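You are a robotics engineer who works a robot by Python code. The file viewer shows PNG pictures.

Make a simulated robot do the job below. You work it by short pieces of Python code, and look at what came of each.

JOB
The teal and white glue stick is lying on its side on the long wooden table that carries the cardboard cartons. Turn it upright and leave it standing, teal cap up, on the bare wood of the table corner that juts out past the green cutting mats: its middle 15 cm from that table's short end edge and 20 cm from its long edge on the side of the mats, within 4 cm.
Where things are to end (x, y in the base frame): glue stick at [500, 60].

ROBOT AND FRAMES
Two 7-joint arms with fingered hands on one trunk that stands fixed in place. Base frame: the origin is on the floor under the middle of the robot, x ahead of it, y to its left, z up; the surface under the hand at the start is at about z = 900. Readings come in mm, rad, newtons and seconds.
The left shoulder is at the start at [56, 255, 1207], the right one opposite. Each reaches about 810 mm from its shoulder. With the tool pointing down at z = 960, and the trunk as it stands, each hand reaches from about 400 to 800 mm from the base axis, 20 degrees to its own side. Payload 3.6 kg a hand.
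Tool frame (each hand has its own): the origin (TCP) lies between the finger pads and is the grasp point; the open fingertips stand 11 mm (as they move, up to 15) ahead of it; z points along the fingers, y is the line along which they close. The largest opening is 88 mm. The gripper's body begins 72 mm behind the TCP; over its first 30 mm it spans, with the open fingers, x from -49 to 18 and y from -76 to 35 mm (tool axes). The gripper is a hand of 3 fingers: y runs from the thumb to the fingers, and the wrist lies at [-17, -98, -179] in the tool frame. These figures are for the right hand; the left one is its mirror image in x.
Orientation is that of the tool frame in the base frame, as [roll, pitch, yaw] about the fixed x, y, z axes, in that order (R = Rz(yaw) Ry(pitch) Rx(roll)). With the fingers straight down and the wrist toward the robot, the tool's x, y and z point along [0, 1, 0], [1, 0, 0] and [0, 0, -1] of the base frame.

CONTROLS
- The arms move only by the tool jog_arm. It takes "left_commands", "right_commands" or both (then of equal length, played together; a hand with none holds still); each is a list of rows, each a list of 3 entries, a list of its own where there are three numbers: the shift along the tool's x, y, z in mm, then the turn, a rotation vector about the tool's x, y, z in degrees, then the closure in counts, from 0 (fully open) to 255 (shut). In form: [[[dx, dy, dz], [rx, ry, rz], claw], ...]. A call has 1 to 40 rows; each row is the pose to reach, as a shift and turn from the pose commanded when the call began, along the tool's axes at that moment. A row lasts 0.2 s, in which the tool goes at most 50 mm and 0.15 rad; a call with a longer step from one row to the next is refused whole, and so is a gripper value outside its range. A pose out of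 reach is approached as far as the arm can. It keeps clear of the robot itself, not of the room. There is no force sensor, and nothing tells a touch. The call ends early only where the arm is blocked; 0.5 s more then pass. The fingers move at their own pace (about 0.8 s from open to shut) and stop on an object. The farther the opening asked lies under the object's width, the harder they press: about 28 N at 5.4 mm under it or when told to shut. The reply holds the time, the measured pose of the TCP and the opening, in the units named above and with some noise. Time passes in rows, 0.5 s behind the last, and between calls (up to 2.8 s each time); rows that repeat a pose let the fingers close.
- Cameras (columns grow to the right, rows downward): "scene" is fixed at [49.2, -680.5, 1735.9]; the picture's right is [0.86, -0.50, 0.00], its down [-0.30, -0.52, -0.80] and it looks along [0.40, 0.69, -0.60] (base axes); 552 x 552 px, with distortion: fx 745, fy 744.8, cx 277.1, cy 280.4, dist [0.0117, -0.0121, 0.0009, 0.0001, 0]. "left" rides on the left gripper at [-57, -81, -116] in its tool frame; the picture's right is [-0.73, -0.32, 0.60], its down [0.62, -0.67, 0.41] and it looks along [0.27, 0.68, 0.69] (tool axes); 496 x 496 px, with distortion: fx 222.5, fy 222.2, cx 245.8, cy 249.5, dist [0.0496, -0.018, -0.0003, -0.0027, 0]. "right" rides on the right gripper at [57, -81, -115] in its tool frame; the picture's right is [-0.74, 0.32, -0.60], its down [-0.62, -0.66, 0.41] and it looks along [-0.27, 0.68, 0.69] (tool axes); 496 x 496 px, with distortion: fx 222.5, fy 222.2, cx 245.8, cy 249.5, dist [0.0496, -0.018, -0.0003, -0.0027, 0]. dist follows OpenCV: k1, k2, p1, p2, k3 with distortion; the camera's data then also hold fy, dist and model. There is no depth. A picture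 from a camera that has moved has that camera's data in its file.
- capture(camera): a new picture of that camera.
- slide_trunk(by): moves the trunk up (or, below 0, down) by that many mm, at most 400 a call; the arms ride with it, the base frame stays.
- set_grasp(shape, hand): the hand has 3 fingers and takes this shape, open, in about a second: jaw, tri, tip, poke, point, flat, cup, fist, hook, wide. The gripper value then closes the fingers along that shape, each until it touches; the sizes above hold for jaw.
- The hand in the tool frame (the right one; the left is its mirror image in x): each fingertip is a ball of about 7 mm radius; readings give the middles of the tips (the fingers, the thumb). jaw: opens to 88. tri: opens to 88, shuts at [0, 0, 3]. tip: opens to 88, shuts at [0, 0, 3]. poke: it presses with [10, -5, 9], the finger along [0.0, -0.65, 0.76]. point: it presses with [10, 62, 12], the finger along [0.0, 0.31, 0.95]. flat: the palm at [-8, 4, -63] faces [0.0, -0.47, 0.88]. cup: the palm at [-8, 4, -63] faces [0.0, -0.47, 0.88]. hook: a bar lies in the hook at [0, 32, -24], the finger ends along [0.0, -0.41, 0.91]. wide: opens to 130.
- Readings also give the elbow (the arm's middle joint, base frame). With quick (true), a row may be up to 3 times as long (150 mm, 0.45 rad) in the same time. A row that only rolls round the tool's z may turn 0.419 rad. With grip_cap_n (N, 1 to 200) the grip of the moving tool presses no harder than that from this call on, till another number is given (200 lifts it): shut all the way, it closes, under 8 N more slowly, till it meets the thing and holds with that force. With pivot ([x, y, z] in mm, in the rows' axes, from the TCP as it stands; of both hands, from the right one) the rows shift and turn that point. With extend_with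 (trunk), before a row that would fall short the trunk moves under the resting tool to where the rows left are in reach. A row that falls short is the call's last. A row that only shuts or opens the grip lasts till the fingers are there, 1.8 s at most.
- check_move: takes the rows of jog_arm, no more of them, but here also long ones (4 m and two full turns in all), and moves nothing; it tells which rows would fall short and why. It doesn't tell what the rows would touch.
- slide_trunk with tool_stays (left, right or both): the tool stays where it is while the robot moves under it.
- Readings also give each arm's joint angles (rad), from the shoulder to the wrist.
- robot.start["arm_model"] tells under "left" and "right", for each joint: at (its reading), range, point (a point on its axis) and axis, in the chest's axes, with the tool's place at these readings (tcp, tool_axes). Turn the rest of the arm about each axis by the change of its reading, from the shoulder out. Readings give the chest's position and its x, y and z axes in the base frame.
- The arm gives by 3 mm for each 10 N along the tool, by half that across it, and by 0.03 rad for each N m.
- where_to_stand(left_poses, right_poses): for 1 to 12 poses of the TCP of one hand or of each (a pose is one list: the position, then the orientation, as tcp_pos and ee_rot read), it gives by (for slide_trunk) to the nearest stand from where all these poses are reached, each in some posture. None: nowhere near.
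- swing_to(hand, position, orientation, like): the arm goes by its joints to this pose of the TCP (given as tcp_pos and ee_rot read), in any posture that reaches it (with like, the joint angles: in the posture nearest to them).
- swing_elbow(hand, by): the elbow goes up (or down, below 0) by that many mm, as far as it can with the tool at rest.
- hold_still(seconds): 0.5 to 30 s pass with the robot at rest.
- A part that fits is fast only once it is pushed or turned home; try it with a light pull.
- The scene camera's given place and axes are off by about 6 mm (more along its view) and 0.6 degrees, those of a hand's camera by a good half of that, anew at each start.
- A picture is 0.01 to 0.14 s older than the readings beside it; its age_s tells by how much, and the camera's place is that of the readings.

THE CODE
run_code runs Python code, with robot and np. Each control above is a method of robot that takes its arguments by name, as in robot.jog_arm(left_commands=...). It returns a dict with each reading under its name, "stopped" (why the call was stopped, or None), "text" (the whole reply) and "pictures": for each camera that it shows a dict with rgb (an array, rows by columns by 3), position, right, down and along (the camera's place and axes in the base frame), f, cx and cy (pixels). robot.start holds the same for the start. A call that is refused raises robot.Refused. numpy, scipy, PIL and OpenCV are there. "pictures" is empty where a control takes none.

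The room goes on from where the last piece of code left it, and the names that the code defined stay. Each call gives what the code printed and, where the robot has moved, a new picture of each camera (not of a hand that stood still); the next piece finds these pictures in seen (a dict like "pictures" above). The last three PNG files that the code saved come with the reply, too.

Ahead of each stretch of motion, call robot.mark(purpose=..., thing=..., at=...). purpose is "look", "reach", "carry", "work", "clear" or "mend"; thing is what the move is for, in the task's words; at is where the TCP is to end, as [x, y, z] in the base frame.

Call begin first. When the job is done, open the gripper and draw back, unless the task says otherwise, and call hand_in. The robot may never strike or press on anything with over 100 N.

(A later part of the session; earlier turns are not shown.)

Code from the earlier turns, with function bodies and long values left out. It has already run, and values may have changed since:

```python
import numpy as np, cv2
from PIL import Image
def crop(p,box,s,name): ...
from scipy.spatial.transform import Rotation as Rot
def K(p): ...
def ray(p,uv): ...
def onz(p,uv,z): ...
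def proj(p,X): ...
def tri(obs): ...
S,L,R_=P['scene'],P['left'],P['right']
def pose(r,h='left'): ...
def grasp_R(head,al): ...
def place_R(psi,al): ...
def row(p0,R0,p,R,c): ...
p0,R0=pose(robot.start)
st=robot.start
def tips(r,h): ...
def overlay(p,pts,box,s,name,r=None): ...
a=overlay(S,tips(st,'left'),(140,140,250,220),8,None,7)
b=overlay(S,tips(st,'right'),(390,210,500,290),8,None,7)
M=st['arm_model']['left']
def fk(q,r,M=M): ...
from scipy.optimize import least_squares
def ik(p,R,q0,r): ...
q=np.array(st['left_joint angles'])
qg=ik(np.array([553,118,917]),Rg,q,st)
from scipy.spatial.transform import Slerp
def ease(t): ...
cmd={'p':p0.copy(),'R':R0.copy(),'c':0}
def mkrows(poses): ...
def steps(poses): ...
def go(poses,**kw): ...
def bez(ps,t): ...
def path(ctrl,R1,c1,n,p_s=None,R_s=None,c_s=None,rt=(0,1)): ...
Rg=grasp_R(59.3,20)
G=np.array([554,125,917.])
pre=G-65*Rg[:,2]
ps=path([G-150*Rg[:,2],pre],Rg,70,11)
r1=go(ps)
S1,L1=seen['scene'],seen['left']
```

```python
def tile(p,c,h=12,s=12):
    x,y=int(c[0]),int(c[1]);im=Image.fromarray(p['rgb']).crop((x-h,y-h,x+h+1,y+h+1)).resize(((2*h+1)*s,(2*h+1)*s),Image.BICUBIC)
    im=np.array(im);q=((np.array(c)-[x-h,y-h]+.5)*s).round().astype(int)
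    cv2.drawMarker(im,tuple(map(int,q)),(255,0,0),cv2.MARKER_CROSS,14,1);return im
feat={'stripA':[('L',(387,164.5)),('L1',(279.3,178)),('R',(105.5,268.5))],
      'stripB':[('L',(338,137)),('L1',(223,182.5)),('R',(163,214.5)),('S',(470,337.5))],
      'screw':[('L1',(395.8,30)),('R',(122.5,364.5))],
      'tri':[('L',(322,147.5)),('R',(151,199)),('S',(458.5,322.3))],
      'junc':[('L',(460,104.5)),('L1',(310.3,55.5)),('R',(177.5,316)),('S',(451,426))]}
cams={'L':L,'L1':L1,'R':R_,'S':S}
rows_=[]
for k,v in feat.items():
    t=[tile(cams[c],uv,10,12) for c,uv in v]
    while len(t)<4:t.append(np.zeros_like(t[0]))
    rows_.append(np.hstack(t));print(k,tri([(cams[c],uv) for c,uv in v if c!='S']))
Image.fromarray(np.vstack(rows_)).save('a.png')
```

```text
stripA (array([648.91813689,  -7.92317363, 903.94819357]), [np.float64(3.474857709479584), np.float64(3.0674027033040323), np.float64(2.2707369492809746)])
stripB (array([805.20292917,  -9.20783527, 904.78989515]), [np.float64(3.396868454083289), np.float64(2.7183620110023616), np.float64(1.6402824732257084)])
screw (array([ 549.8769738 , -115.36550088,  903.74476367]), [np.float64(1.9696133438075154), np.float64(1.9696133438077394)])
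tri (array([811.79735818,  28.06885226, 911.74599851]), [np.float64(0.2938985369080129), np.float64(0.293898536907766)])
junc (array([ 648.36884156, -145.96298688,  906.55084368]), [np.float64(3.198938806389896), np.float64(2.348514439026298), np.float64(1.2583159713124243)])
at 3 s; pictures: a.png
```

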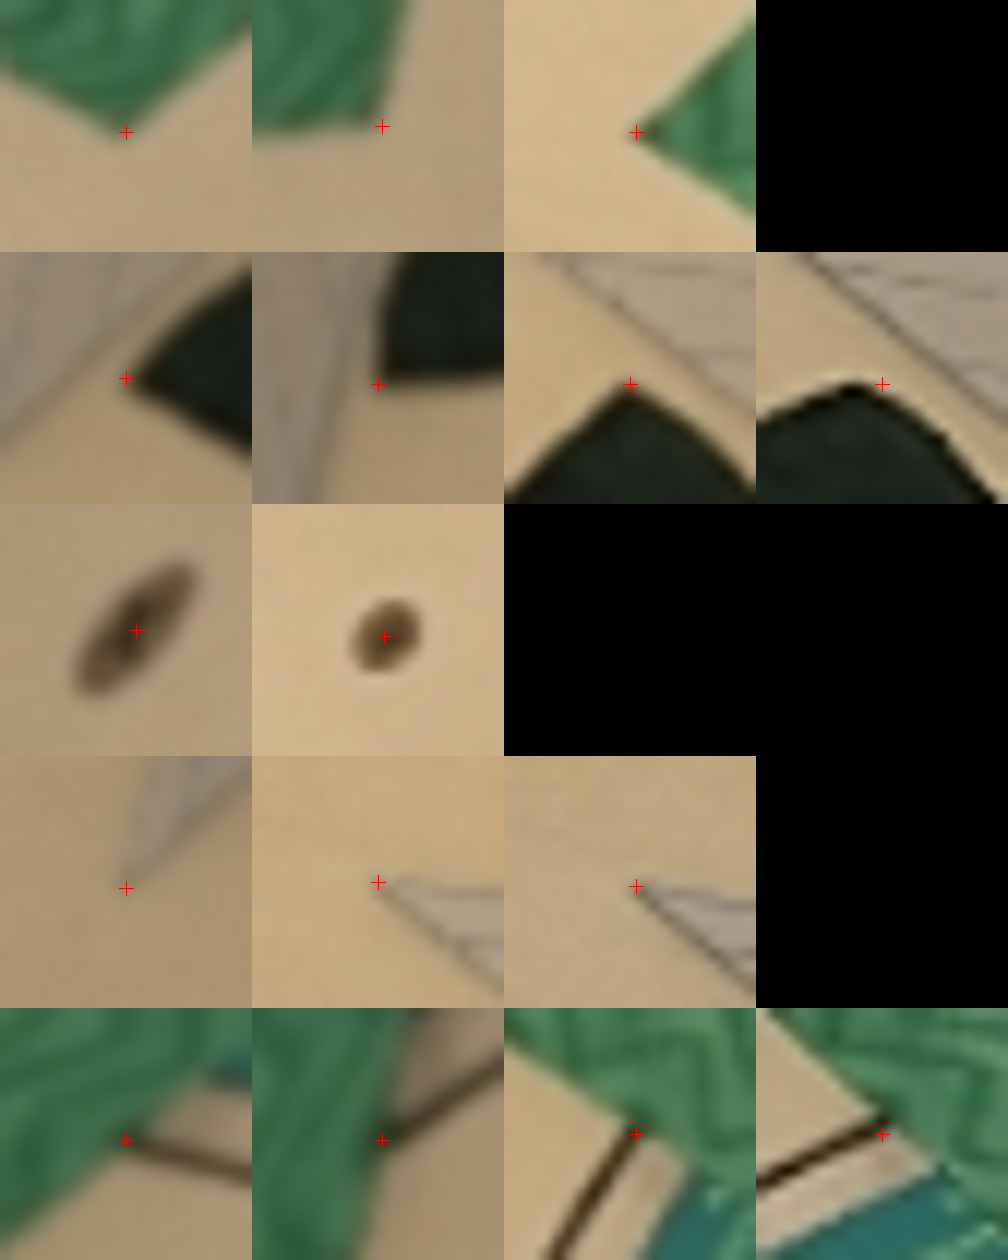

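```python
feat={'stripA':[('L',(386.5,165.2)),('L1',(279.0,178.3)),('R',(105.5,268.5))],
      'stripB':[('L',(338.3,137.1)),('L1',(223,182.7)),('R',(162.8,214.4)),('S',(468.3,337.2))],
      'screw':[('L1',(395.6,30)),('R',(122.6,364.5))],
      'tri':[('L',(321.8,147.5)),('R',(151,199.2)),('S',(458.5,322.3))],
      'junc':[('L',(460.2,104.3)),('L1',(310.5,55.6)),('R',(177.2,315.4)),('S',(451.2,424.9))]}
def cp(o,s,pts): return [(o[0]+x/s-.5,o[1]+y/s-.5) for x,y in pts]
sil={'L1':cp((255,265),9,[(160,572),(300,415),(420,275),(525,172),(340,745),(490,603),(630,482),(760,368)]),
     'L':cp((310,200),10,[(220,393),(350,360),(462,333),(600,303),(690,283),(250,518),(380,490),(490,465),(620,440),(720,420)]),
     'S':cp((260,290),10,[(328,320),(330,450),(332,590),(468,320),(474,450),(479,590)])}
capb={'L1':cp((255,265),9,[(345,520),(410,578),(320,475)]),'L':cp((310,200),10,[(465,370),(480,430)]),'S':cp((260,290),10,[(398,420)])}
tipsS=[(tips(st,'left')[0],cp((140,140),8,[(678,385)])[0]),(tips(st,'left')[2],cp((140,140),8,[(150,495)])[0]),
       (tips(st,'right')[1],cp((390,210),8,[(538,1115-640)])[0]),(tips(st,'right')[0],cp((390,210),8,[(450,1052-640)])[0]),
       (tips(r1,'left')[0],cp((255,270),9,[(660,468)])[0]),(tips(r1,'left')[2],cp((255,270),9,[(208,422)])[0])]
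def adj(p,v):
    A=np.stack([p['right'],p['down'],p['along']],1);q=dict(p)
    q['position']=p['position']+A@v[:3];B=A@Rot.from_rotvec(np.radians(v[3:6])).as_matrix()
    q['right'],q['down'],q['along']=B.T;return q
def raycyl(p,uv,c,b,r):
    o,d=ray(p,uv);w=o-c;dp=d-(d@b)*b;wp=w-(w@b)*b
    A=dp@dp;B=dp@wp;C=wp@wp-r*r;t=(-B-np.sqrt(max(B*B-A*C,0)))/A;return (w+t*d)@b
def raydist(p,uv,c,b):
    o,d=ray(p,uv);n=np.cross(d,b);return abs((o-c)@n)/np.linalg.norm(n)
names=list(feat)
def unpack(x):
    cs={'L':adj(adj(L,x[0:6]),x[23:29]),'L1':adj(adj(L1,x[0:6]),x[29:35]),'R':adj(R_,x[6:12]),'S':adj(S,x[12:18])}
    zt,cx,cy,hd,r=x[18:23];return cs,zt,np.array([cx,cy,zt+r]),np.array([np.cos(np.radians(hd)),np.sin(np.radians(hd)),0]),r
def res(x,zprior=None):
    cs,zt,c,b,r=unpack(x);o=[]
    o+=list(x[0:3]/2)+list(x[3:6]/.25)+list(x[6:9]/2)+list(x[9:12]/.25)+list(x[12:15]/np.array([4,4,8]))+list(x[15:18]/.45)
    o+=list(x[23:26]/.4)+list(x[26:29]/.1)+list(x[29:32]/.4)+list(x[32:35]/.1)
    for i,k in enumerate(names):
        X=x[35+3*i:38+3*i];o.append((X[2]-zt-{'stripA':1,'stripB':2,'screw':0,'tri':2,'junc':0.5}[k])/{'screw':.3}.get(k,1.2))
        for cn,uv in feat[k]: o+=list((proj(cs[cn],X)[0]-uv)/.5)
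    for cn in sil:
        px=np.linalg.norm(c-cs[cn]['position'])/cs[cn]['f']
        for uv in sil[cn]: o.append((raydist(cs[cn],uv,c,b)-r)/px/.6)
        for uv in capb[cn]: o.append(raycyl(cs[cn],uv,c,b,r)/px/.6)
    for X,uv in tipsS: o+=list((proj(cs['S'],X)[0]-uv)/1.2)
    if zprior: o.append((zt-900)/zprior)
    return np.array(o)
x0=np.r_[np.zeros(18),900,555,123,59,12,np.zeros(12),np.concatenate([tri([(cams[c],uv) for c,uv in feat[k] if c!='S'])[0] for k in names])]
for zp in (None,0.5):
    s=least_squares(res,x0,kwargs={'zprior':zp});sd=np.sqrt(np.diag(np.linalg.inv(s.jac.T@s.jac)))
    print(zp,2*s.cost,len(s.fun)-len(x0),'\n',s.x[:18].round(2),'\n',s.x[18:23].round(1),sd[18:23].round(1))
    cs,zt,c,b,r=unpack(s.x)
    print('base end',raycyl(cs['L'],cp((310,200),10,[(120,470)])[0],c,b,r),raycyl(cs['S'],cp((260,290),10,[(392,198)])[0],c,b,r-.5),'cap end',raycyl(cs['L'],cp((310,200),10,[(728,345)])[0],c,b,r),raycyl(cs['S'],cp((260,290),10,[(405,565)])[0],c,b,r-.5))
    print('edges',[onz(cs[k],uv,zt).round() for k,uv in [('L',(200,491)),('L',(495,338)),('S',(232,441)),('R',(67,495)),('R',(177,315.4))]])
    if zp is None: xba=s.x.copy()
```

```text
None 24.313461922469493 59 
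 [-0.24 -0.03  2.35 -0.18 -0.21  0.44 -0.54  0.51 -0.47  0.01 -0.15 -0.18
 -1.95  0.09  3.59  0.56 -0.48 -0.05] 
 [902.1 551.  127.5  60.1  12. ] [1.5 1.1 1.2 0.4 0.2]
base end 59.2811406962382 59.037336750655996 cap end -37.97858600525487 -36.35381535340832
edges [array([354., 599., 902.]), array([355., 101., 902.]), array([353.,  -9., 902.]), array([ 426., -145.,  902.]), array([ 648., -144.,  902.])]
0.5 26.110115201612174 60 
 [ 0.4   0.57  3.15 -0.22 -0.25  0.44 -0.8   0.34  0.03  0.03 -0.17 -0.18
 -2.51 -0.52  2.37  0.51 -0.45 -0.04] 
 [900.2 551.7 128.3  60.1  12.1] [0.5 1.  1.1 0.4 0.2]
base end 59.078153847820104 59.32378729456301 cap end -38.39257711541532 -36.230184506775366
edges [array([353., 601., 900.]), array([355., 101., 900.]), array([354.,  -8., 900.]), array([ 426., -146.,  900.]), array([ 649., -144.,  900.])]
at 3 s; pictures: none, as the robot has not moved
```

```python
cmd['p'],cmd['R']=pose(r1)
Rg=grasp_R(60.1,20);bdir=np.array([np.cos(np.radians(60.1)),np.sin(np.radians(60.1)),0])
G=np.array([551.3,128,917.5])+2*bdir
ps=path([G-25*Rg[:,2],G],Rg,95,6);print(steps(ps))
robot.mark(purpose='reach',thing='glue stick',at=G.round().tolist())
r2=go(ps)
if r2['stopped'] is None and abs(r2['left_tcp_pos'][2]-G[2])<2.5:
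    r3=go([(G,Rg,255)],grip_cap_n=12)
```

```text
[(5.7, 0.001), (14.7, 0.002), (18.1, 0.003), (15.8, 0.003), (10.2, 0.002), (3.4, 0.001)]
clock: 4.9
left_tcp_pos: [549.9, 129.3, 919.6]
left_ee_rot: [-3.134, -0.348, 1.046]
left_width: 57.4
left_shape: jaw
left_fingertips: [[-10.6, 35.2, 2.8], [10.1, 35.5, 3.9], [-0.2, -36.1, 2.9]]
left_joint angles: [1.332, 0.578, -1.504, 1.817, 0.592, -1.26, 0.721]
left_elbow: [318.6, 402.0, 1117.8]
right_tcp_pos: [578.5, -110.6, 1181.7]
right_ee_rot: [-3.14, 0.004, 1.571]
right_width: 87.9
right_shape: jaw
right_fingertips: [[10.0, 50.9, 3.2], [-10.1, 51.0, 3.4], [0.2, -50.4, 1.4]]
right_joint angles: [1.403, 0.155, -0.613, 1.571, 0.527, -2.019, 0.681]
right_elbow: [361.0, -288.7, 1149.7]
left joints allow a turn about the tool's z of: [2.618, -1.222]
trunk travel left (down, up): [-350.0, 407.0]
chest position: [40.4, -0.2, 1207.9]
chest axes: [[0.9953, 0.0, -0.0967], [0.0, 1.0, -0.0003], [0.0967, 0.0003, 0.9953]]
err [-2.4 -0.4  2.1] [ 0.15  0.38 -0.02]
clock: 7.4
left_tcp_pos: [549.7, 129.1, 919.7]
left_ee_rot: [-3.134, -0.348, 1.046]
left_width: 0.2
left_shape: jaw
left_fingertips: [[-9.9, 2.5, 3.0], [10.4, 2.8, 2.8], [0.4, -6.4, 2.1]]
left_joint angles: [1.332, 0.578, -1.504, 1.817, 0.592, -1.26, 0.721]
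left_elbow: [318.6, 402.0, 1117.8]
right_tcp_pos: [578.5, -110.7, 1181.8]
right_ee_rot: [-3.14, 0.004, 1.571]
right_width: 87.9
right_shape: jaw
right_fingertips: [[10.0, 50.9, 3.2], [-10.1, 51.0, 3.4], [0.2, -50.4, 1.4]]
right_joint angles: [1.405, 0.155, -0.613, 1.571, 0.527, -2.019, 0.681]
right_elbow: [361.0, -288.7, 1149.7]
left joints allow a turn about the tool's z of: [2.618, -1.222]
trunk travel left (down, up): [-350.0, 407.0]
chest position: [40.4, -0.3, 1207.9]
chest axes: [[0.9953, 0.0, -0.0967], [0.0, 1.0, -0.0003], [0.0967, 0.0003, 0.9953]]
err [-2.6 -0.6  2.2] [ 0.15  0.38 -0.02]
at 7 s; pictures: scene, left
```

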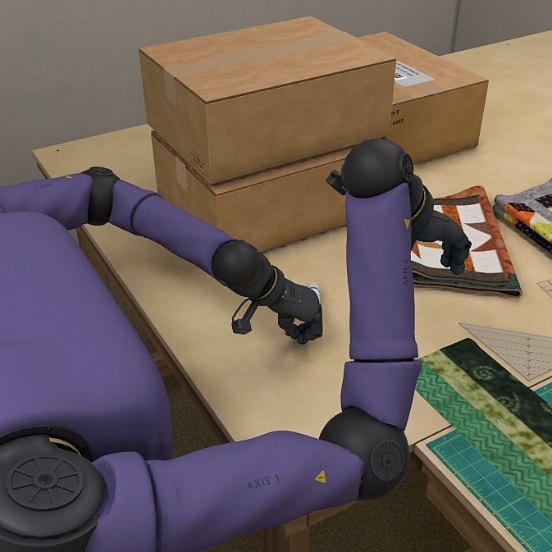

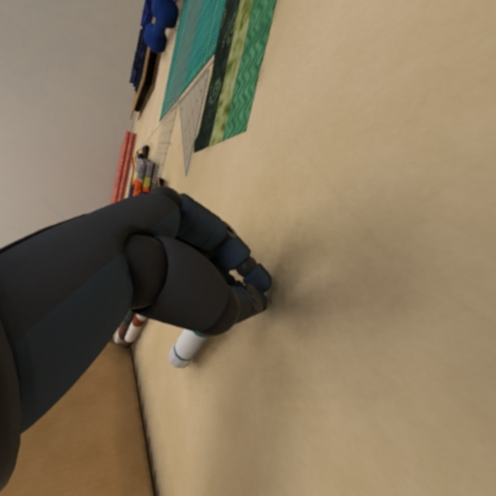

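```python
S2,L2=seen['scene'],seen['left']
print({k:v for k,v in L2.items() if k!='rgb'})
crop(L2,(150,230,310,390),6,'a.png')
crop(S2,(260,260,350,360),9,'b.png')
c1=robot.capture(camera='left');print(c1.keys());print(c1['text'])
crop(c1['pictures']['left'],(150,230,310,390),6,'c.png')
```

```text
{'position': array([ 433.8,   89.6, 1009.7]), 'right': array([-0.5229, -0.2591, -0.812 ]), 'down': array([-0.2153,  0.962 , -0.1684]), 'along': array([ 0.8247,  0.0866, -0.5589]), 'f': 222.5, 'cx': 245.8, 'cy': 249.5, 'fy': 222.2, 'dist': array([ 0.0496, -0.018 , -0.0003, -0.0027,  0.    ]), 'model': 'radial', 'age_s': 0.04}
dict_keys(['stopped', 'text', 'taken', 'pictures'])
taken
at 7 s; pictures: a.png, b.png, c.png
```

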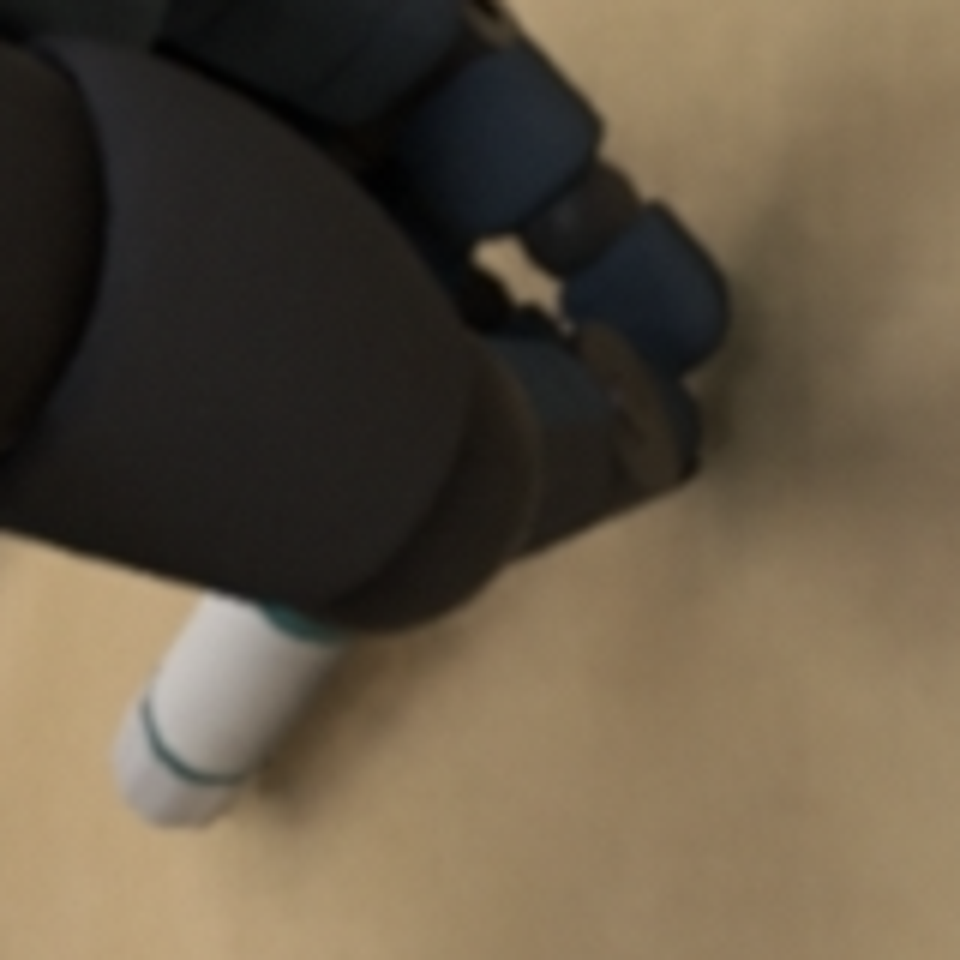

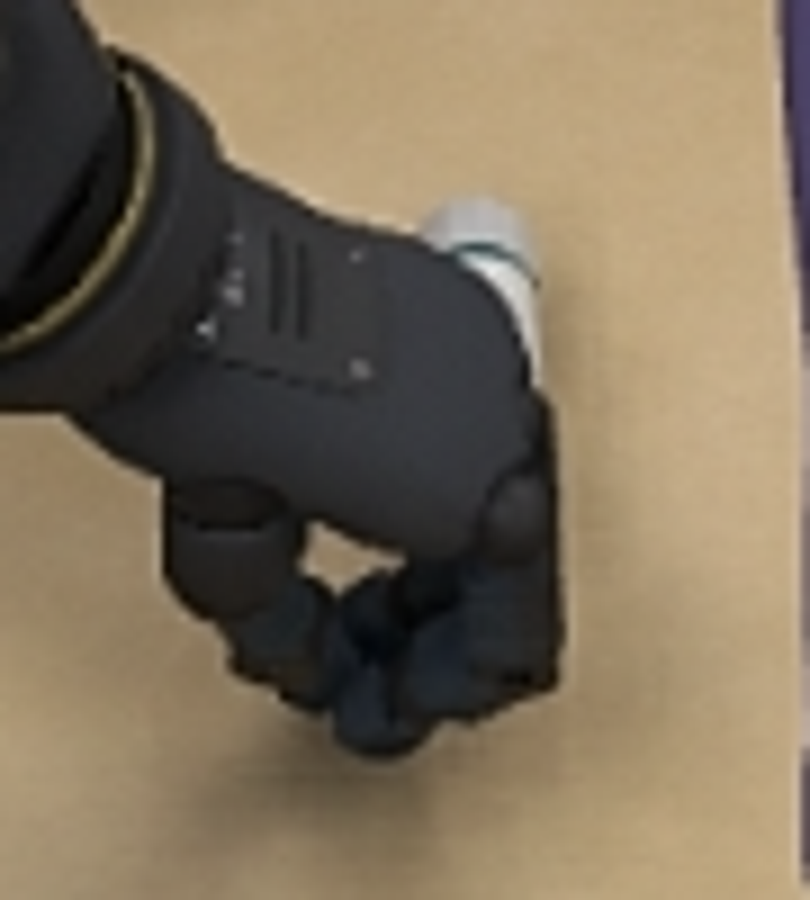

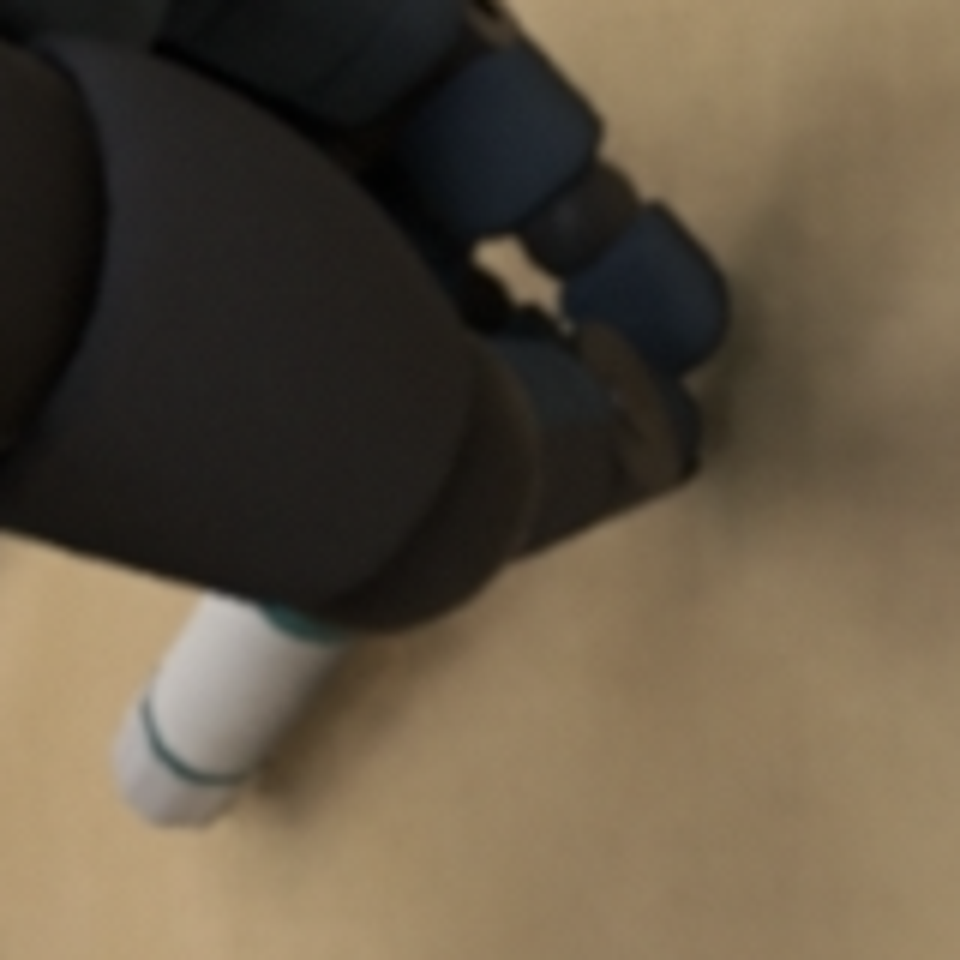

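```python
def CL(p): return adj(p,xba[0:6])
def CS(p): return adj(p,xba[12:18])
def CR(p): return adj(p,xba[6:12])
l2,s2=CL(L2),CS(S2)
print('ring',tri([(l2,cp((150,230),6,[(196,738)])[0]),(s2,cp((260,260),9,[(480,290)])[0])]))
for n,q in [('ring',(196,738)),('capb',(298,600)),('base',(165,782))]:
    print(n,onz(l2,cp((150,230),6,[q])[0],913.5).round(1))
print('S ring',onz(s2,cp((260,260),9,[(480,290)])[0],913.5).round(1))
print('tips',tips(r3,'left').round(1))
crop(L2,(160,315,220,375),14,'a.png')
crop(S2,(295,270,335,310),20,'b.png')
crop(L2,(170,90,290,190),8,'c.png')
```

```text
ring (array([636.09395694, 224.97256495, 915.22244712]), [np.float64(3.048059917304672), np.float64(3.0480599173047076)])
ring [643.6 232.8 913.5]
capb [619.3 193.9 913.5]
base [651.8 246.5 913.5]
S ring [636.5 222.5 913.5]
tips [[547.7 120.7 913.5]
 [557.5 137.  920.6]
 [544.7 133.2 917.9]]
at 7 s; pictures: a.png, b.png, c.png
```

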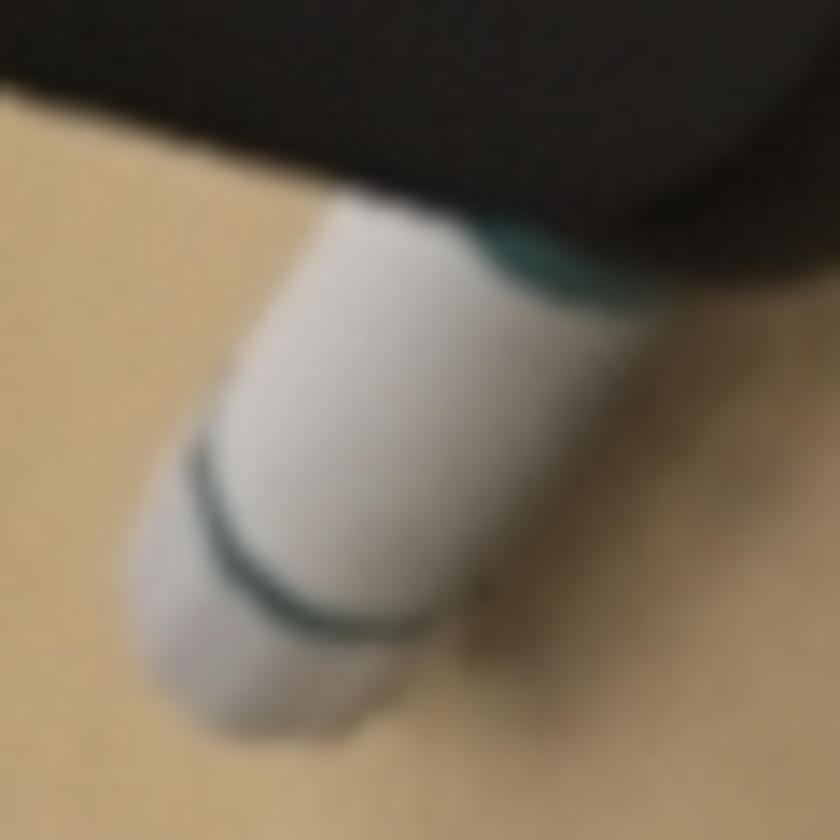

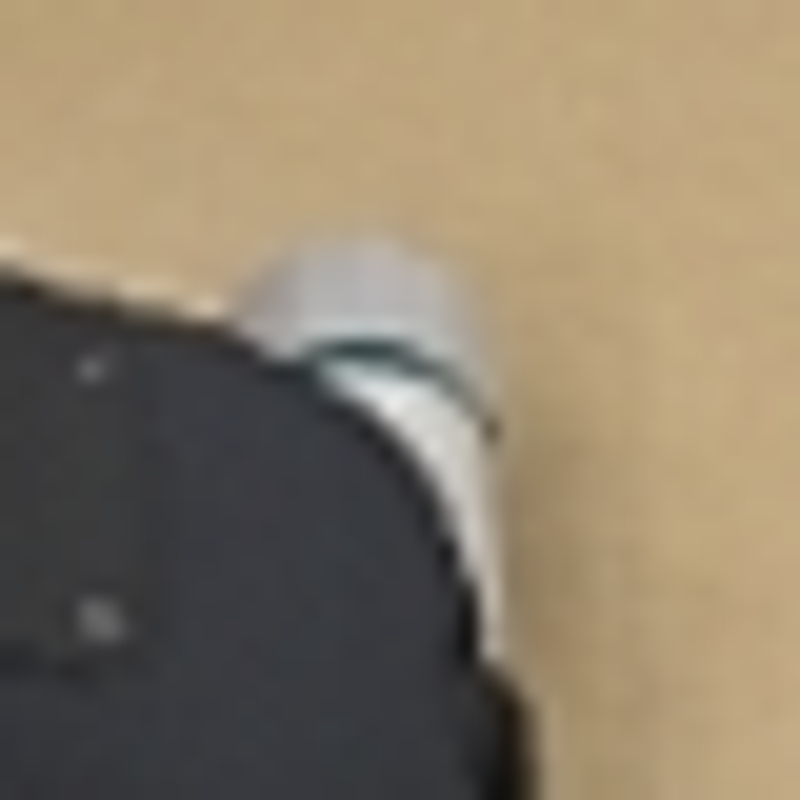

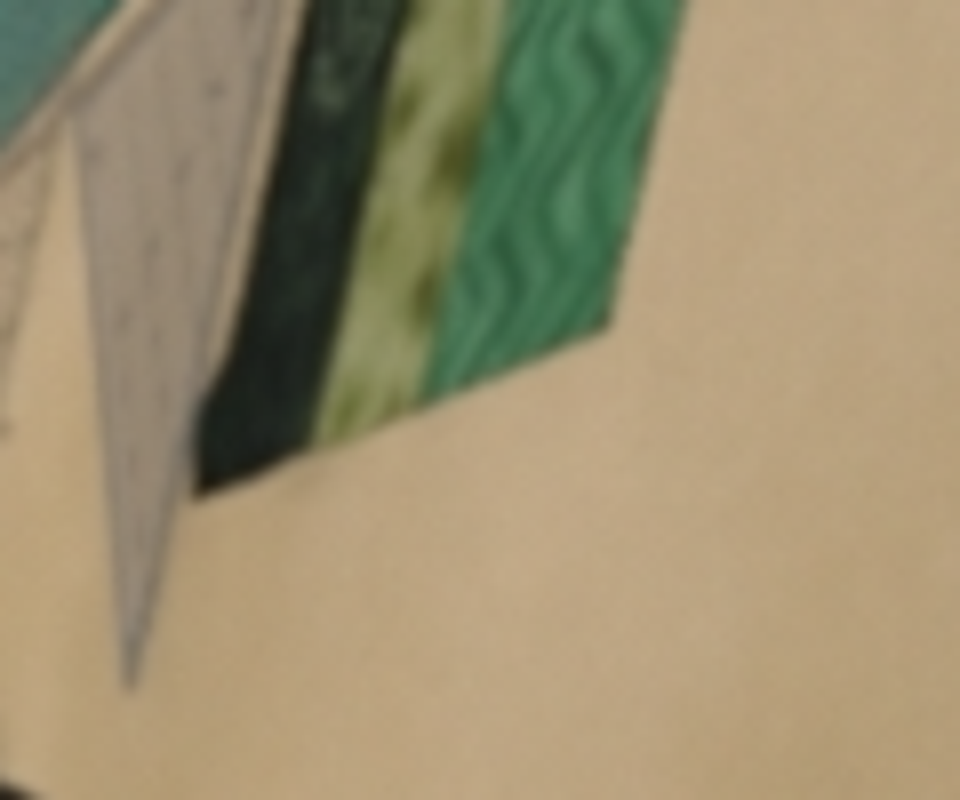

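```python
feat['stripA'].append(('L2',cp((170,90),8,[(610,326)])[0]))
feat['stripB'].append(('L2',cp((170,90),8,[(194,498)])[0]))
feat['tri'].append(('L2',cp((170,90),8,[(129,696)])[0]))
sil2={'L2':cp((160,315),14,[(335,205),(270,320),(205,430),(655,325),(560,455),(445,610)]),'S2':cp((295,270),20,[(500,440),(508,620)])}
ring2={'L2':cp((160,315),14,[(228,560),(300,618),(380,632)]),'S2':cp((295,270),20,[(370,348),(450,385)])}
capb2={'L2':cp((160,315),14,[(500,272),(570,305)])}
ring1={'L':cp((310,200),10,[(212,440),(225,485)]),'S':cp((260,290),10,[(395,265)])}
def res2(x):
    n=len(x0);o=list(res_core(x[:n],x[n:]));return np.array(o)
def res_core(x,y):
    cs,zt,c,b,r=unpack(x);o=[]
    cs['L2']=adj(adj(L2,x[0:6]),y[0:6]);cs['S2']=cs['S']
    c2=np.array([y[6],y[7],zt+r]);b2=np.array([np.cos(np.radians(y[8])),np.sin(np.radians(y[8])),0]);sr=y[9]
    o+=list(x[0:3]/2)+list(x[3:6]/.25)+list(x[6:9]/2)+list(x[9:12]/.25)+list(x[12:15]/np.array([4,4,8]))+list(x[15:18]/.45)
    o+=list(x[23:26]/.4)+list(x[26:29]/.1)+list(x[29:32]/.4)+list(x[32:35]/.1)+list(y[0:3]/.4)+list(y[3:6]/.1)
    for i,k in enumerate(names):
        X=x[35+3*i:38+3*i];o.append((X[2]-zt-{'stripA':1,'stripB':2,'screw':0,'tri':2,'junc':0.5}[k])/{'screw':.3}.get(k,1.2))
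        for cn,uv in feat[k]: o+=list((proj(cs[cn],X)[0]-uv)/.5)
    for SS,cc,bb,marks in ((sil,c,b,((capb,0),(ring1,sr))),(sil2,c2,b2,((capb2,0),(ring2,sr)))):
        for cn in SS:
            px=np.linalg.norm(cc-cs[cn]['position'])/cs[cn]['f']
            for uv in SS[cn]: o.append((raydist(cs[cn],uv,cc,bb)-r)/px/.6)
            for mk,sv in marks:
                for uv in mk.get(cn,[]): o.append((raycyl(cs[cn],uv,cc,bb,r)-sv)/px/.7)
    for X,uv in tipsS: o+=list((proj(cs['S'],X)[0]-uv)/1.2)
    return o
s=least_squares(res2,np.r_[xba,np.zeros(6),615,188,59,45]);sd=np.sqrt(np.diag(np.linalg.inv(s.jac.T@s.jac)))
print(2*s.cost,len(s.fun)-len(s.x),'\n',s.x[:18].round(2),'\n',s.x[18:23].round(1),sd[18:23].round(1),'\n',s.x[-10:].round(2),sd[-4:].round(1))
xb2=s.x.copy();xba=s.x[:len(x0)].copy()
overlay(CL(L2),tips(r3,'left'),(200,220,300,330),9,'a.png',7)
overlay(CL(L1),tips(r1,'left'),(190,210,310,400),6,'b.png',7)
overlay(CS(S2),tips(r3,'left'),(270,300,335,360),14,'c.png',7)
for r in (st,r1,r2,r3):
    print((fk(r['left_joint angles'],r)[0]-pose(r)[0]).round(1))
```

```text
44.36412380792308 79 
 [ 0.27  0.55  3.02 -0.12 -0.26  0.3  -0.7   0.39 -0.46  0.07 -0.17 -0.19
 -2.16  2.05  3.36  0.67 -0.47 -0.04] 
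 [902.1 551.2 127.9  60.1  11.8] [1.4 1.1 1.1 0.4 0.1] 
 [ 9.0000e-02 -1.2000e-01  1.0000e-02  8.0000e-02 -1.0000e-02 -5.0000e-02
  6.1545e+02  1.8663e+02  6.0230e+01  4.1250e+01] [1.5 1.5 0.9 0.8]
[-4.1 -1.9  4.3]
[-4.5 -0.5  3.8]
[-3.5 -0.4  3.3]
[-3.3 -0.3  3.2]
at 7 s; pictures: a.png, b.png, c.png
```

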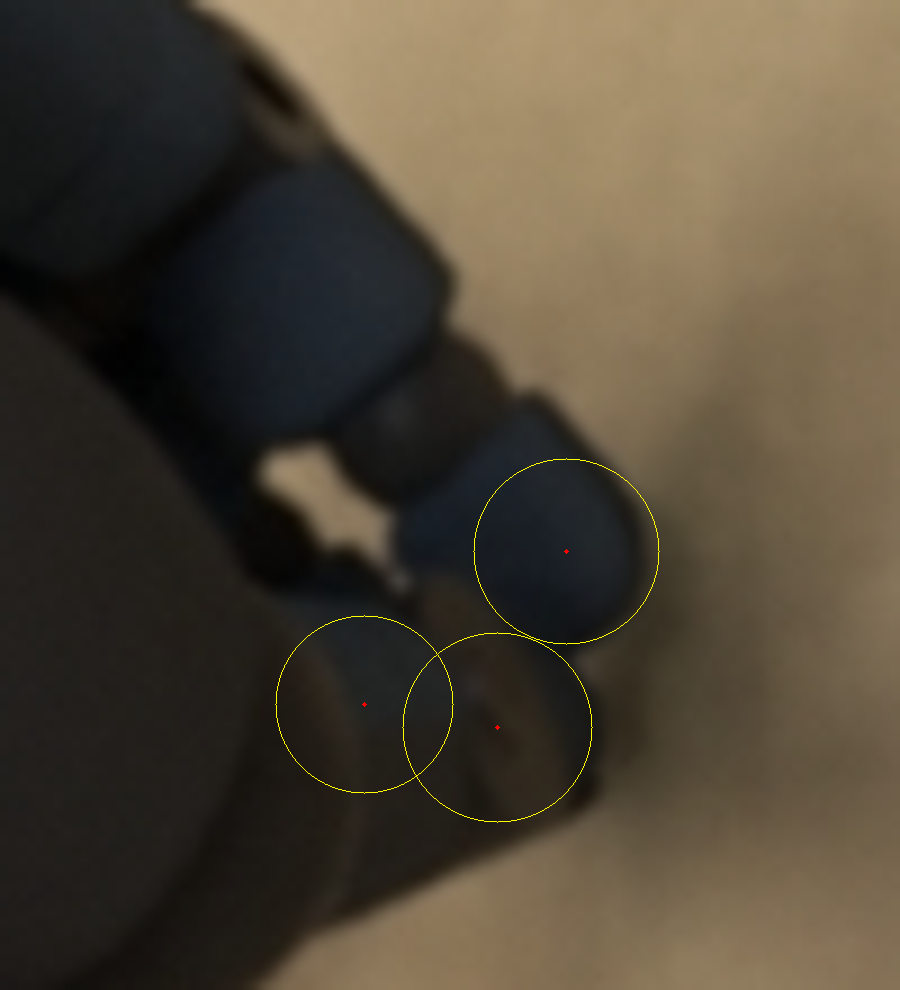

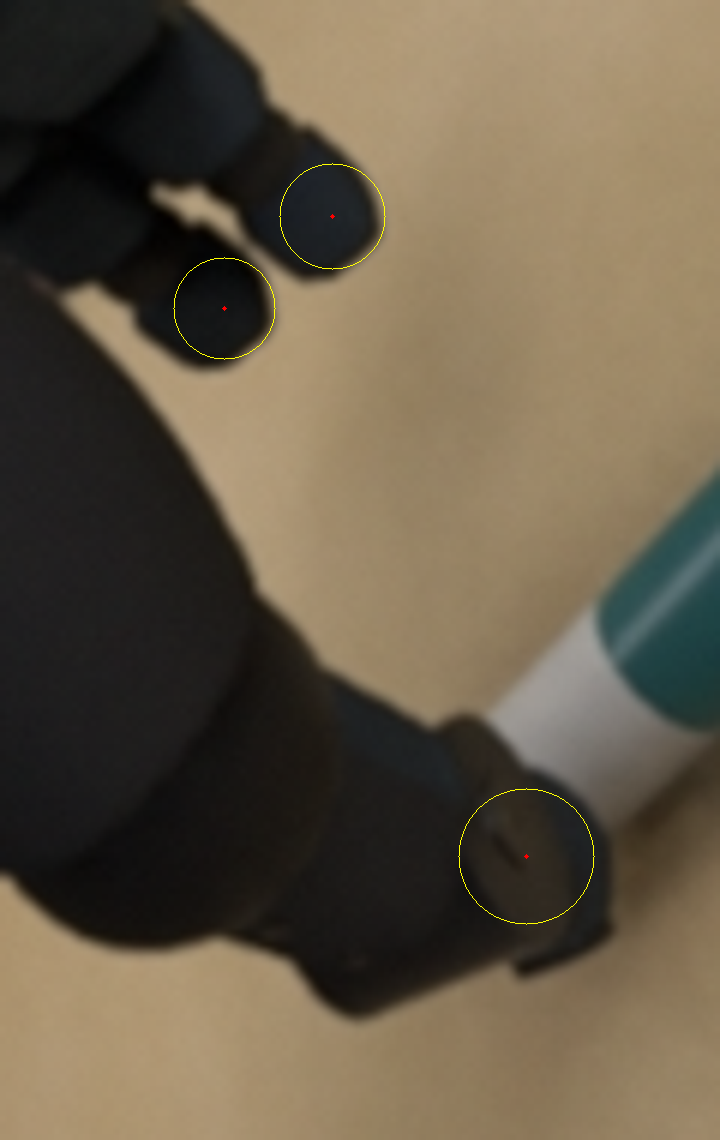

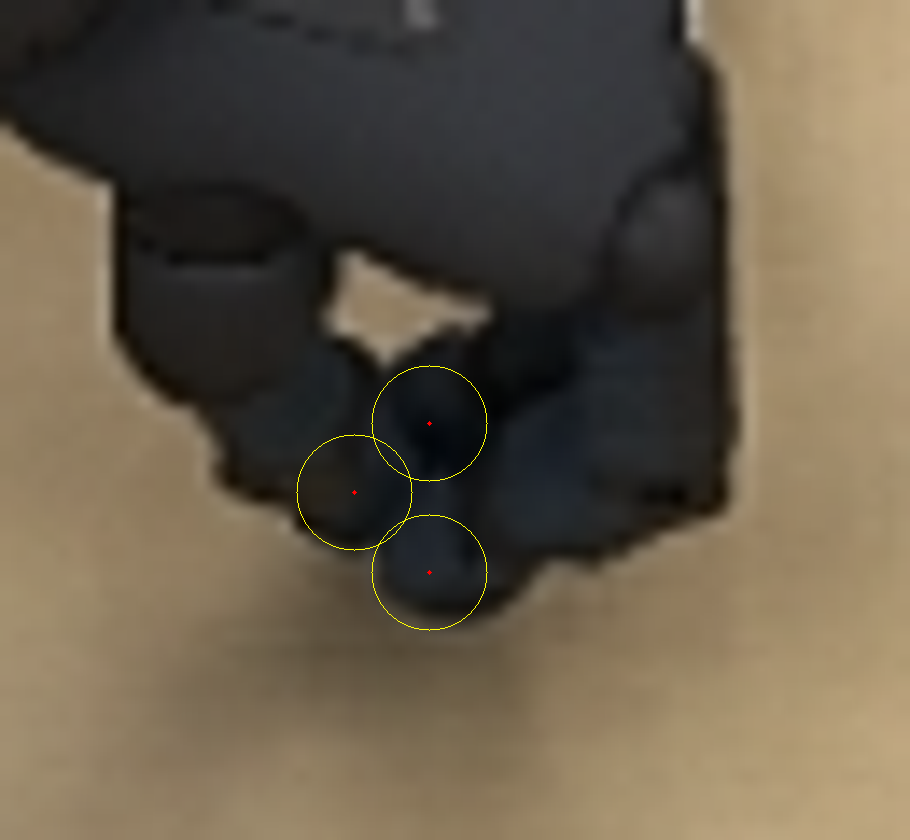

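```python
print(r2['pictures'].keys(), r3['pictures'].keys())
for k,p in r2['pictures'].items(): Image.fromarray(p['rgb']).resize((1000,1000),Image.BICUBIC).save(f'r2_{k}.png')
print([m for m in dir(robot) if not m.startswith('_')])
```

```text
dict_keys([]) dict_keys([])
['Refused', 'start']
at 7 s; pictures: none, as the robot has not moved
```

```python
hd2=60.2;b2=np.array([np.cos(np.radians(hd2)),np.sin(np.radians(hd2)),0]);c2=np.array([615.5,186.6,914.])
AL=9
Rg2=grasp_R(hd2,AL);G2=c2+4.5*b2;G2[2]=916.5
off=pose(r3)[0]-cmd['p'];print(off)
Gc=G2-off
ps=path([cmd['p']+[0,0,65],Gc-70*Rg2[:,2],Gc],Rg2,110,11)
ps=[(p,R,int(c)) for (p,R,_),c in zip(ps,[215,165,120,95,95,95,95,95,95,110,120])]
print(steps(ps))
def segdist(X,a,b):
    t=np.clip((X-a)@(b-a)/((b-a)@(b-a)),0,1);return np.linalg.norm(X-a-t*(b-a))
for p,R,c in ps:
    w=88*(1-c/255)/2+8;T=p+off+np.array([[-10,w,3.5],[10,w,3.5],[0,-w,3]])@R.T
    print((p+off).round(),[round(segdist(X,c2-38*b2,c2+59*b2)-20) for X in T])
print(robot.check_move(left_commands=mkrows(ps))['text'])
robot.mark(purpose='mend',thing='glue stick',at=G2.round().tolist())
r4=go(ps)
print('vs wanted',(pose(r4)[0]-G2).round(1),tips(r4,'left').round(1))
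```

```text
[-2.59697548 -0.6337935   2.2       ]
[(3.9, 0.004), (10.5, 0.011), (14.5, 0.018), (16.4, 0.023), (17.4, 0.026), (18.3, 0.027), (18.8, 0.026), (18.3, 0.023), (16.1, 0.018), (11.4, 0.011), (4.2, 0.004)]
[550. 129. 924.] [35, 18, 42]
[551. 130. 934.] [33, 19, 49]
[555. 133. 948.] [35, 24, 55]
[563. 140. 960.] [36, 31, 58]
[575. 150. 968.] [36, 36, 54]
[589. 162. 967.] [34, 38, 49]
[601. 174. 959.] [30, 33, 39]
[610. 182. 946.] [23, 25, 28]
[615. 187. 932.] [17, 19, 19]
[617. 190. 921.] [13, 13, 13]
[618. 191. 916.] [11, 11, 11]
every row is in reach
left fingertips at the last pose, as now bent (base frame): [[617.0, 182.0, 911.0], [627.0, 199.0, 914.0], [614.0, 195.0, 913.0]]
clock: 10.1
left_tcp_pos: [619.4, 191.7, 915.4]
left_ee_rot: [-3.141, -0.16, 1.048]
left_width: 44.3
left_shape: jaw
left_fingertips: [[-9.9, 29.0, 2.5], [10.4, 29.2, 3.2], [-0.3, -29.0, 2.0]]
left_joint angles: [1.328, 0.651, -1.405, 1.487, 0.929, -0.942, 0.38]
left_elbow: [306.4, 419.0, 1121.5]
right_tcp_pos: [578.4, -110.4, 1181.9]
right_ee_rot: [-3.14, 0.004, 1.571]
right_width: 87.9
right_shape: jaw
right_fingertips: [[10.0, 50.9, 3.2], [-10.1, 51.0, 3.4], [0.2, -50.4, 1.4]]
right_joint angles: [1.405, 0.155, -0.611, 1.571, 0.527, -2.021, 0.681]
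right_elbow: [363.2, -284.3, 1150.3]
left joints allow a turn about the tool's z of: [1.222, -2.269]
trunk travel left (down, up): [-350.0, 407.0]
chest position: [40.6, -0.0, 1207.5]
chest axes: [[0.9953, 0.0, -0.097], [0.0, 1.0, -0.0005], [0.097, 0.0005, 0.9953]]
err [-0.9  0.6  1.1] [ 0.16 -0.05 -0.15]
vs wanted [ 1.7  1.2 -1.1] [[639.8 169.1 911.3]
 [650.1 186.5 913.9]
 [594.3 206.2 913.4]]
at 10 s; pictures: scene, left
```

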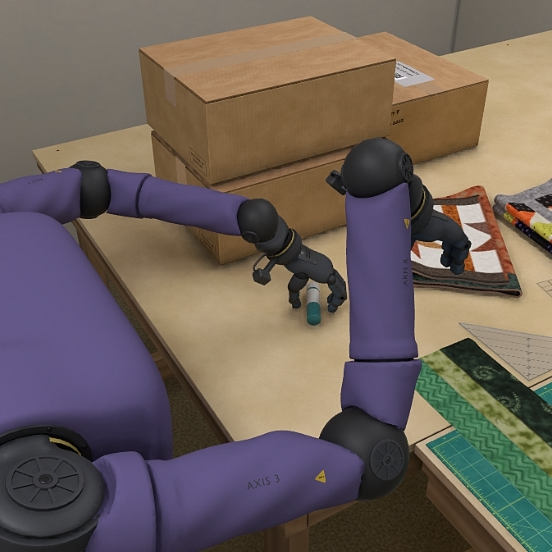

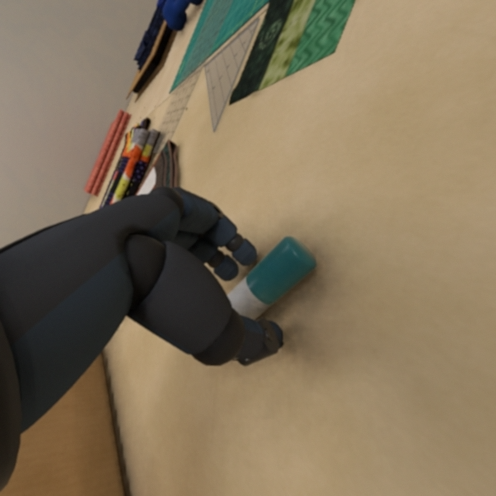

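```python
S4,L4=seen['scene'],seen['left']
def circ(c,b,s,r=11.9,n=24):
    u=np.cross(b,[0.01,0.02,1]);u/=np.linalg.norm(u);v=np.cross(b,u)
    return [c+s*b+r*(np.cos(t)*u+np.sin(t)*v) for t in np.linspace(0,2*np.pi,n,endpoint=False)]
def show(p,r,c,b,box,s,name):
    im=overlay(p,tips(r,'left'),box,s,None,7)
    for sv in (-38,0,41.3,59):
        for X in circ(c,b,sv):
            q=(proj(p,X)[0]+.5-box[:2])*s;cv2.circle(im,tuple(int(round(v)) for v in q),2,(255,0,255),-1)
    Image.fromarray(im).save(name)
show(CL(L4),r4,c2,b2,(190,220,330,380),6,'a.png')
show(CS(S4),r4,c2,b2,(280,265,355,335),12,'b.png')
crop(L4,(190,220,330,380),6,'c.png')
```

```text
at 10 s; pictures: a.png, b.png, c.png
```

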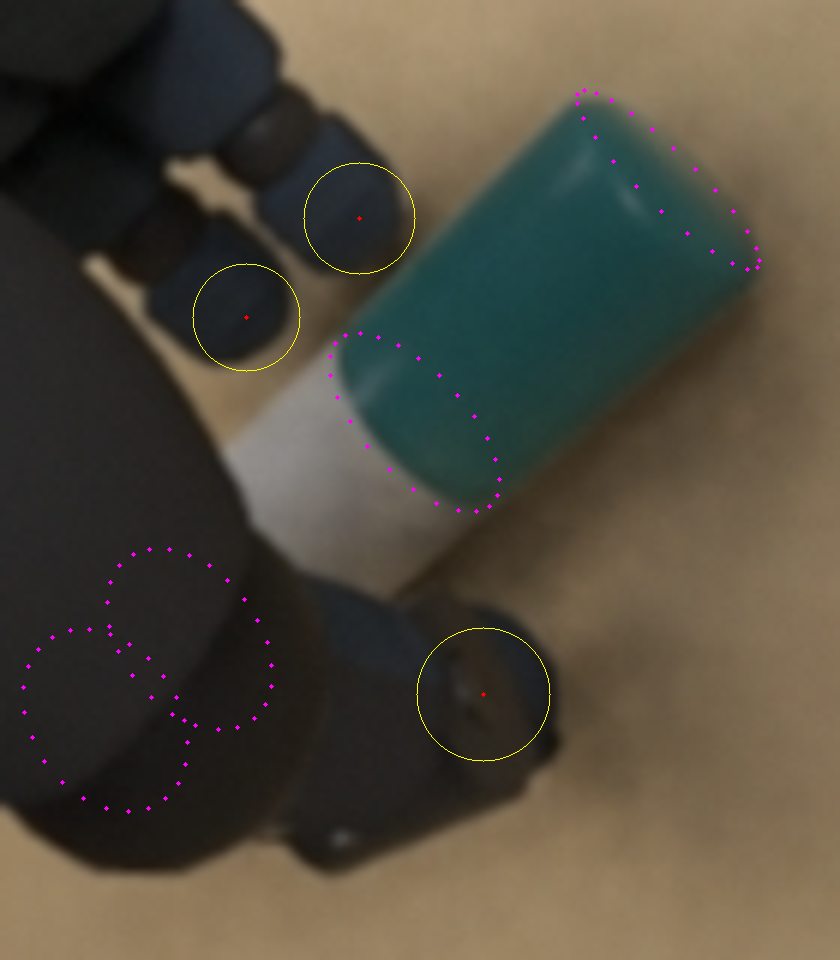

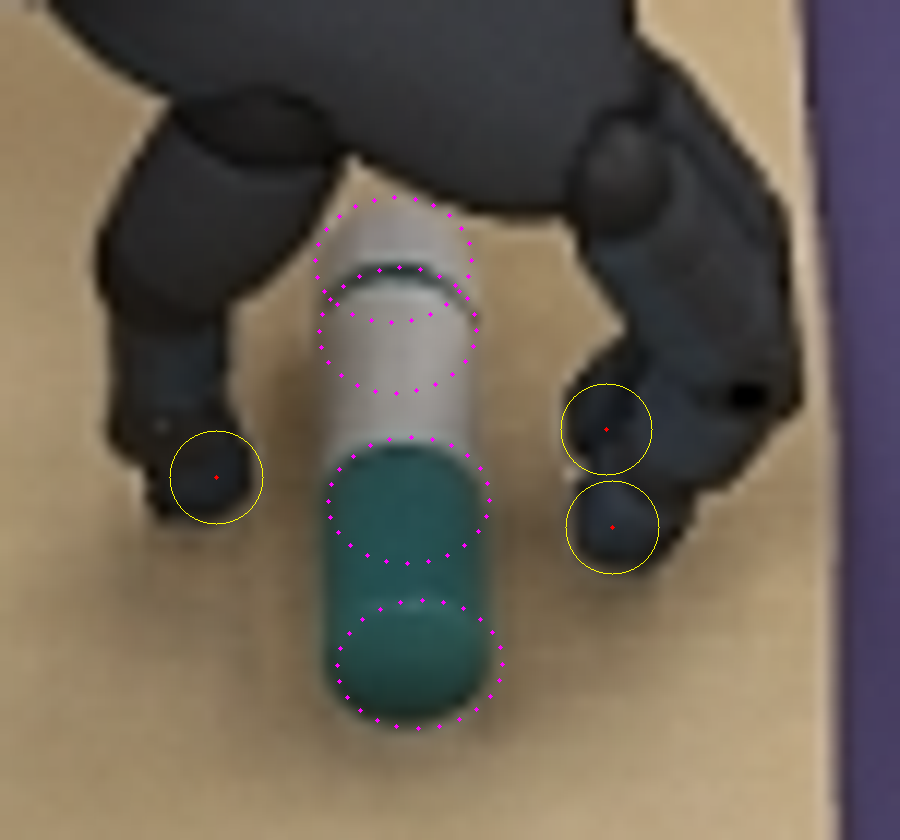

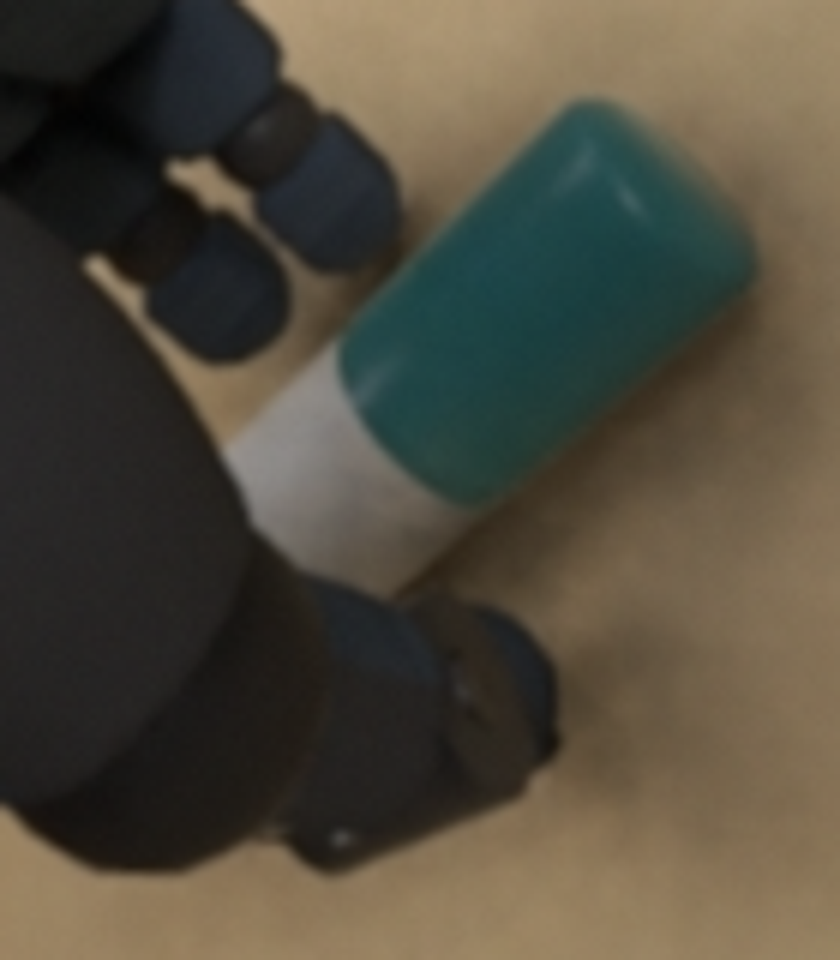

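```python
robot.mark(purpose='mend',thing='glue stick',at=G2.round().tolist())
r5=go([(cmd['p'],cmd['R'],198)],grip_cap_n=6)
L5=robot.capture(camera='left')['pictures']['left'];S5=robot.capture(camera='scene')['pictures']['scene']
show(CL(L5),r5,c2,b2,(190,220,330,380),6,'a.png')
show(CS(S5),r5,c2,b2,(280,265,355,335),12,'b.png')
```

```text
clock: 11.3
left_tcp_pos: [619.4, 191.6, 915.7]
left_ee_rot: [-3.141, -0.16, 1.048]
left_width: 21.7
left_shape: jaw
left_fingertips: [[-10.0, 17.7, 3.3], [9.4, 17.7, 2.7], [0.5, -18.2, 2.3]]
left_joint angles: [1.328, 0.651, -1.405, 1.487, 0.929, -0.942, 0.38]
left_elbow: [306.4, 419.0, 1121.5]
right_tcp_pos: [578.5, -110.5, 1181.8]
right_ee_rot: [-3.14, 0.004, 1.571]
right_width: 87.9
right_shape: jaw
right_fingertips: [[10.0, 50.9, 3.2], [-10.1, 51.0, 3.4], [0.2, -50.4, 1.4]]
right_joint angles: [1.405, 0.155, -0.613, 1.571, 0.527, -2.021, 0.681]
right_elbow: [362.9, -287.9, 1149.1]
left joints allow a turn about the tool's z of: [1.222, -2.269]
trunk travel left (down, up): [-350.0, 407.0]
chest position: [40.6, -0.1, 1207.5]
chest axes: [[0.9953, 0.0, -0.097], [0.0, 1.0, -0.0004], [0.097, 0.0004, 0.9953]]
err [-0.9  0.5  1.4] [ 0.16 -0.05 -0.15]
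at 11 s; pictures: scene, left, a.png, b.png
```

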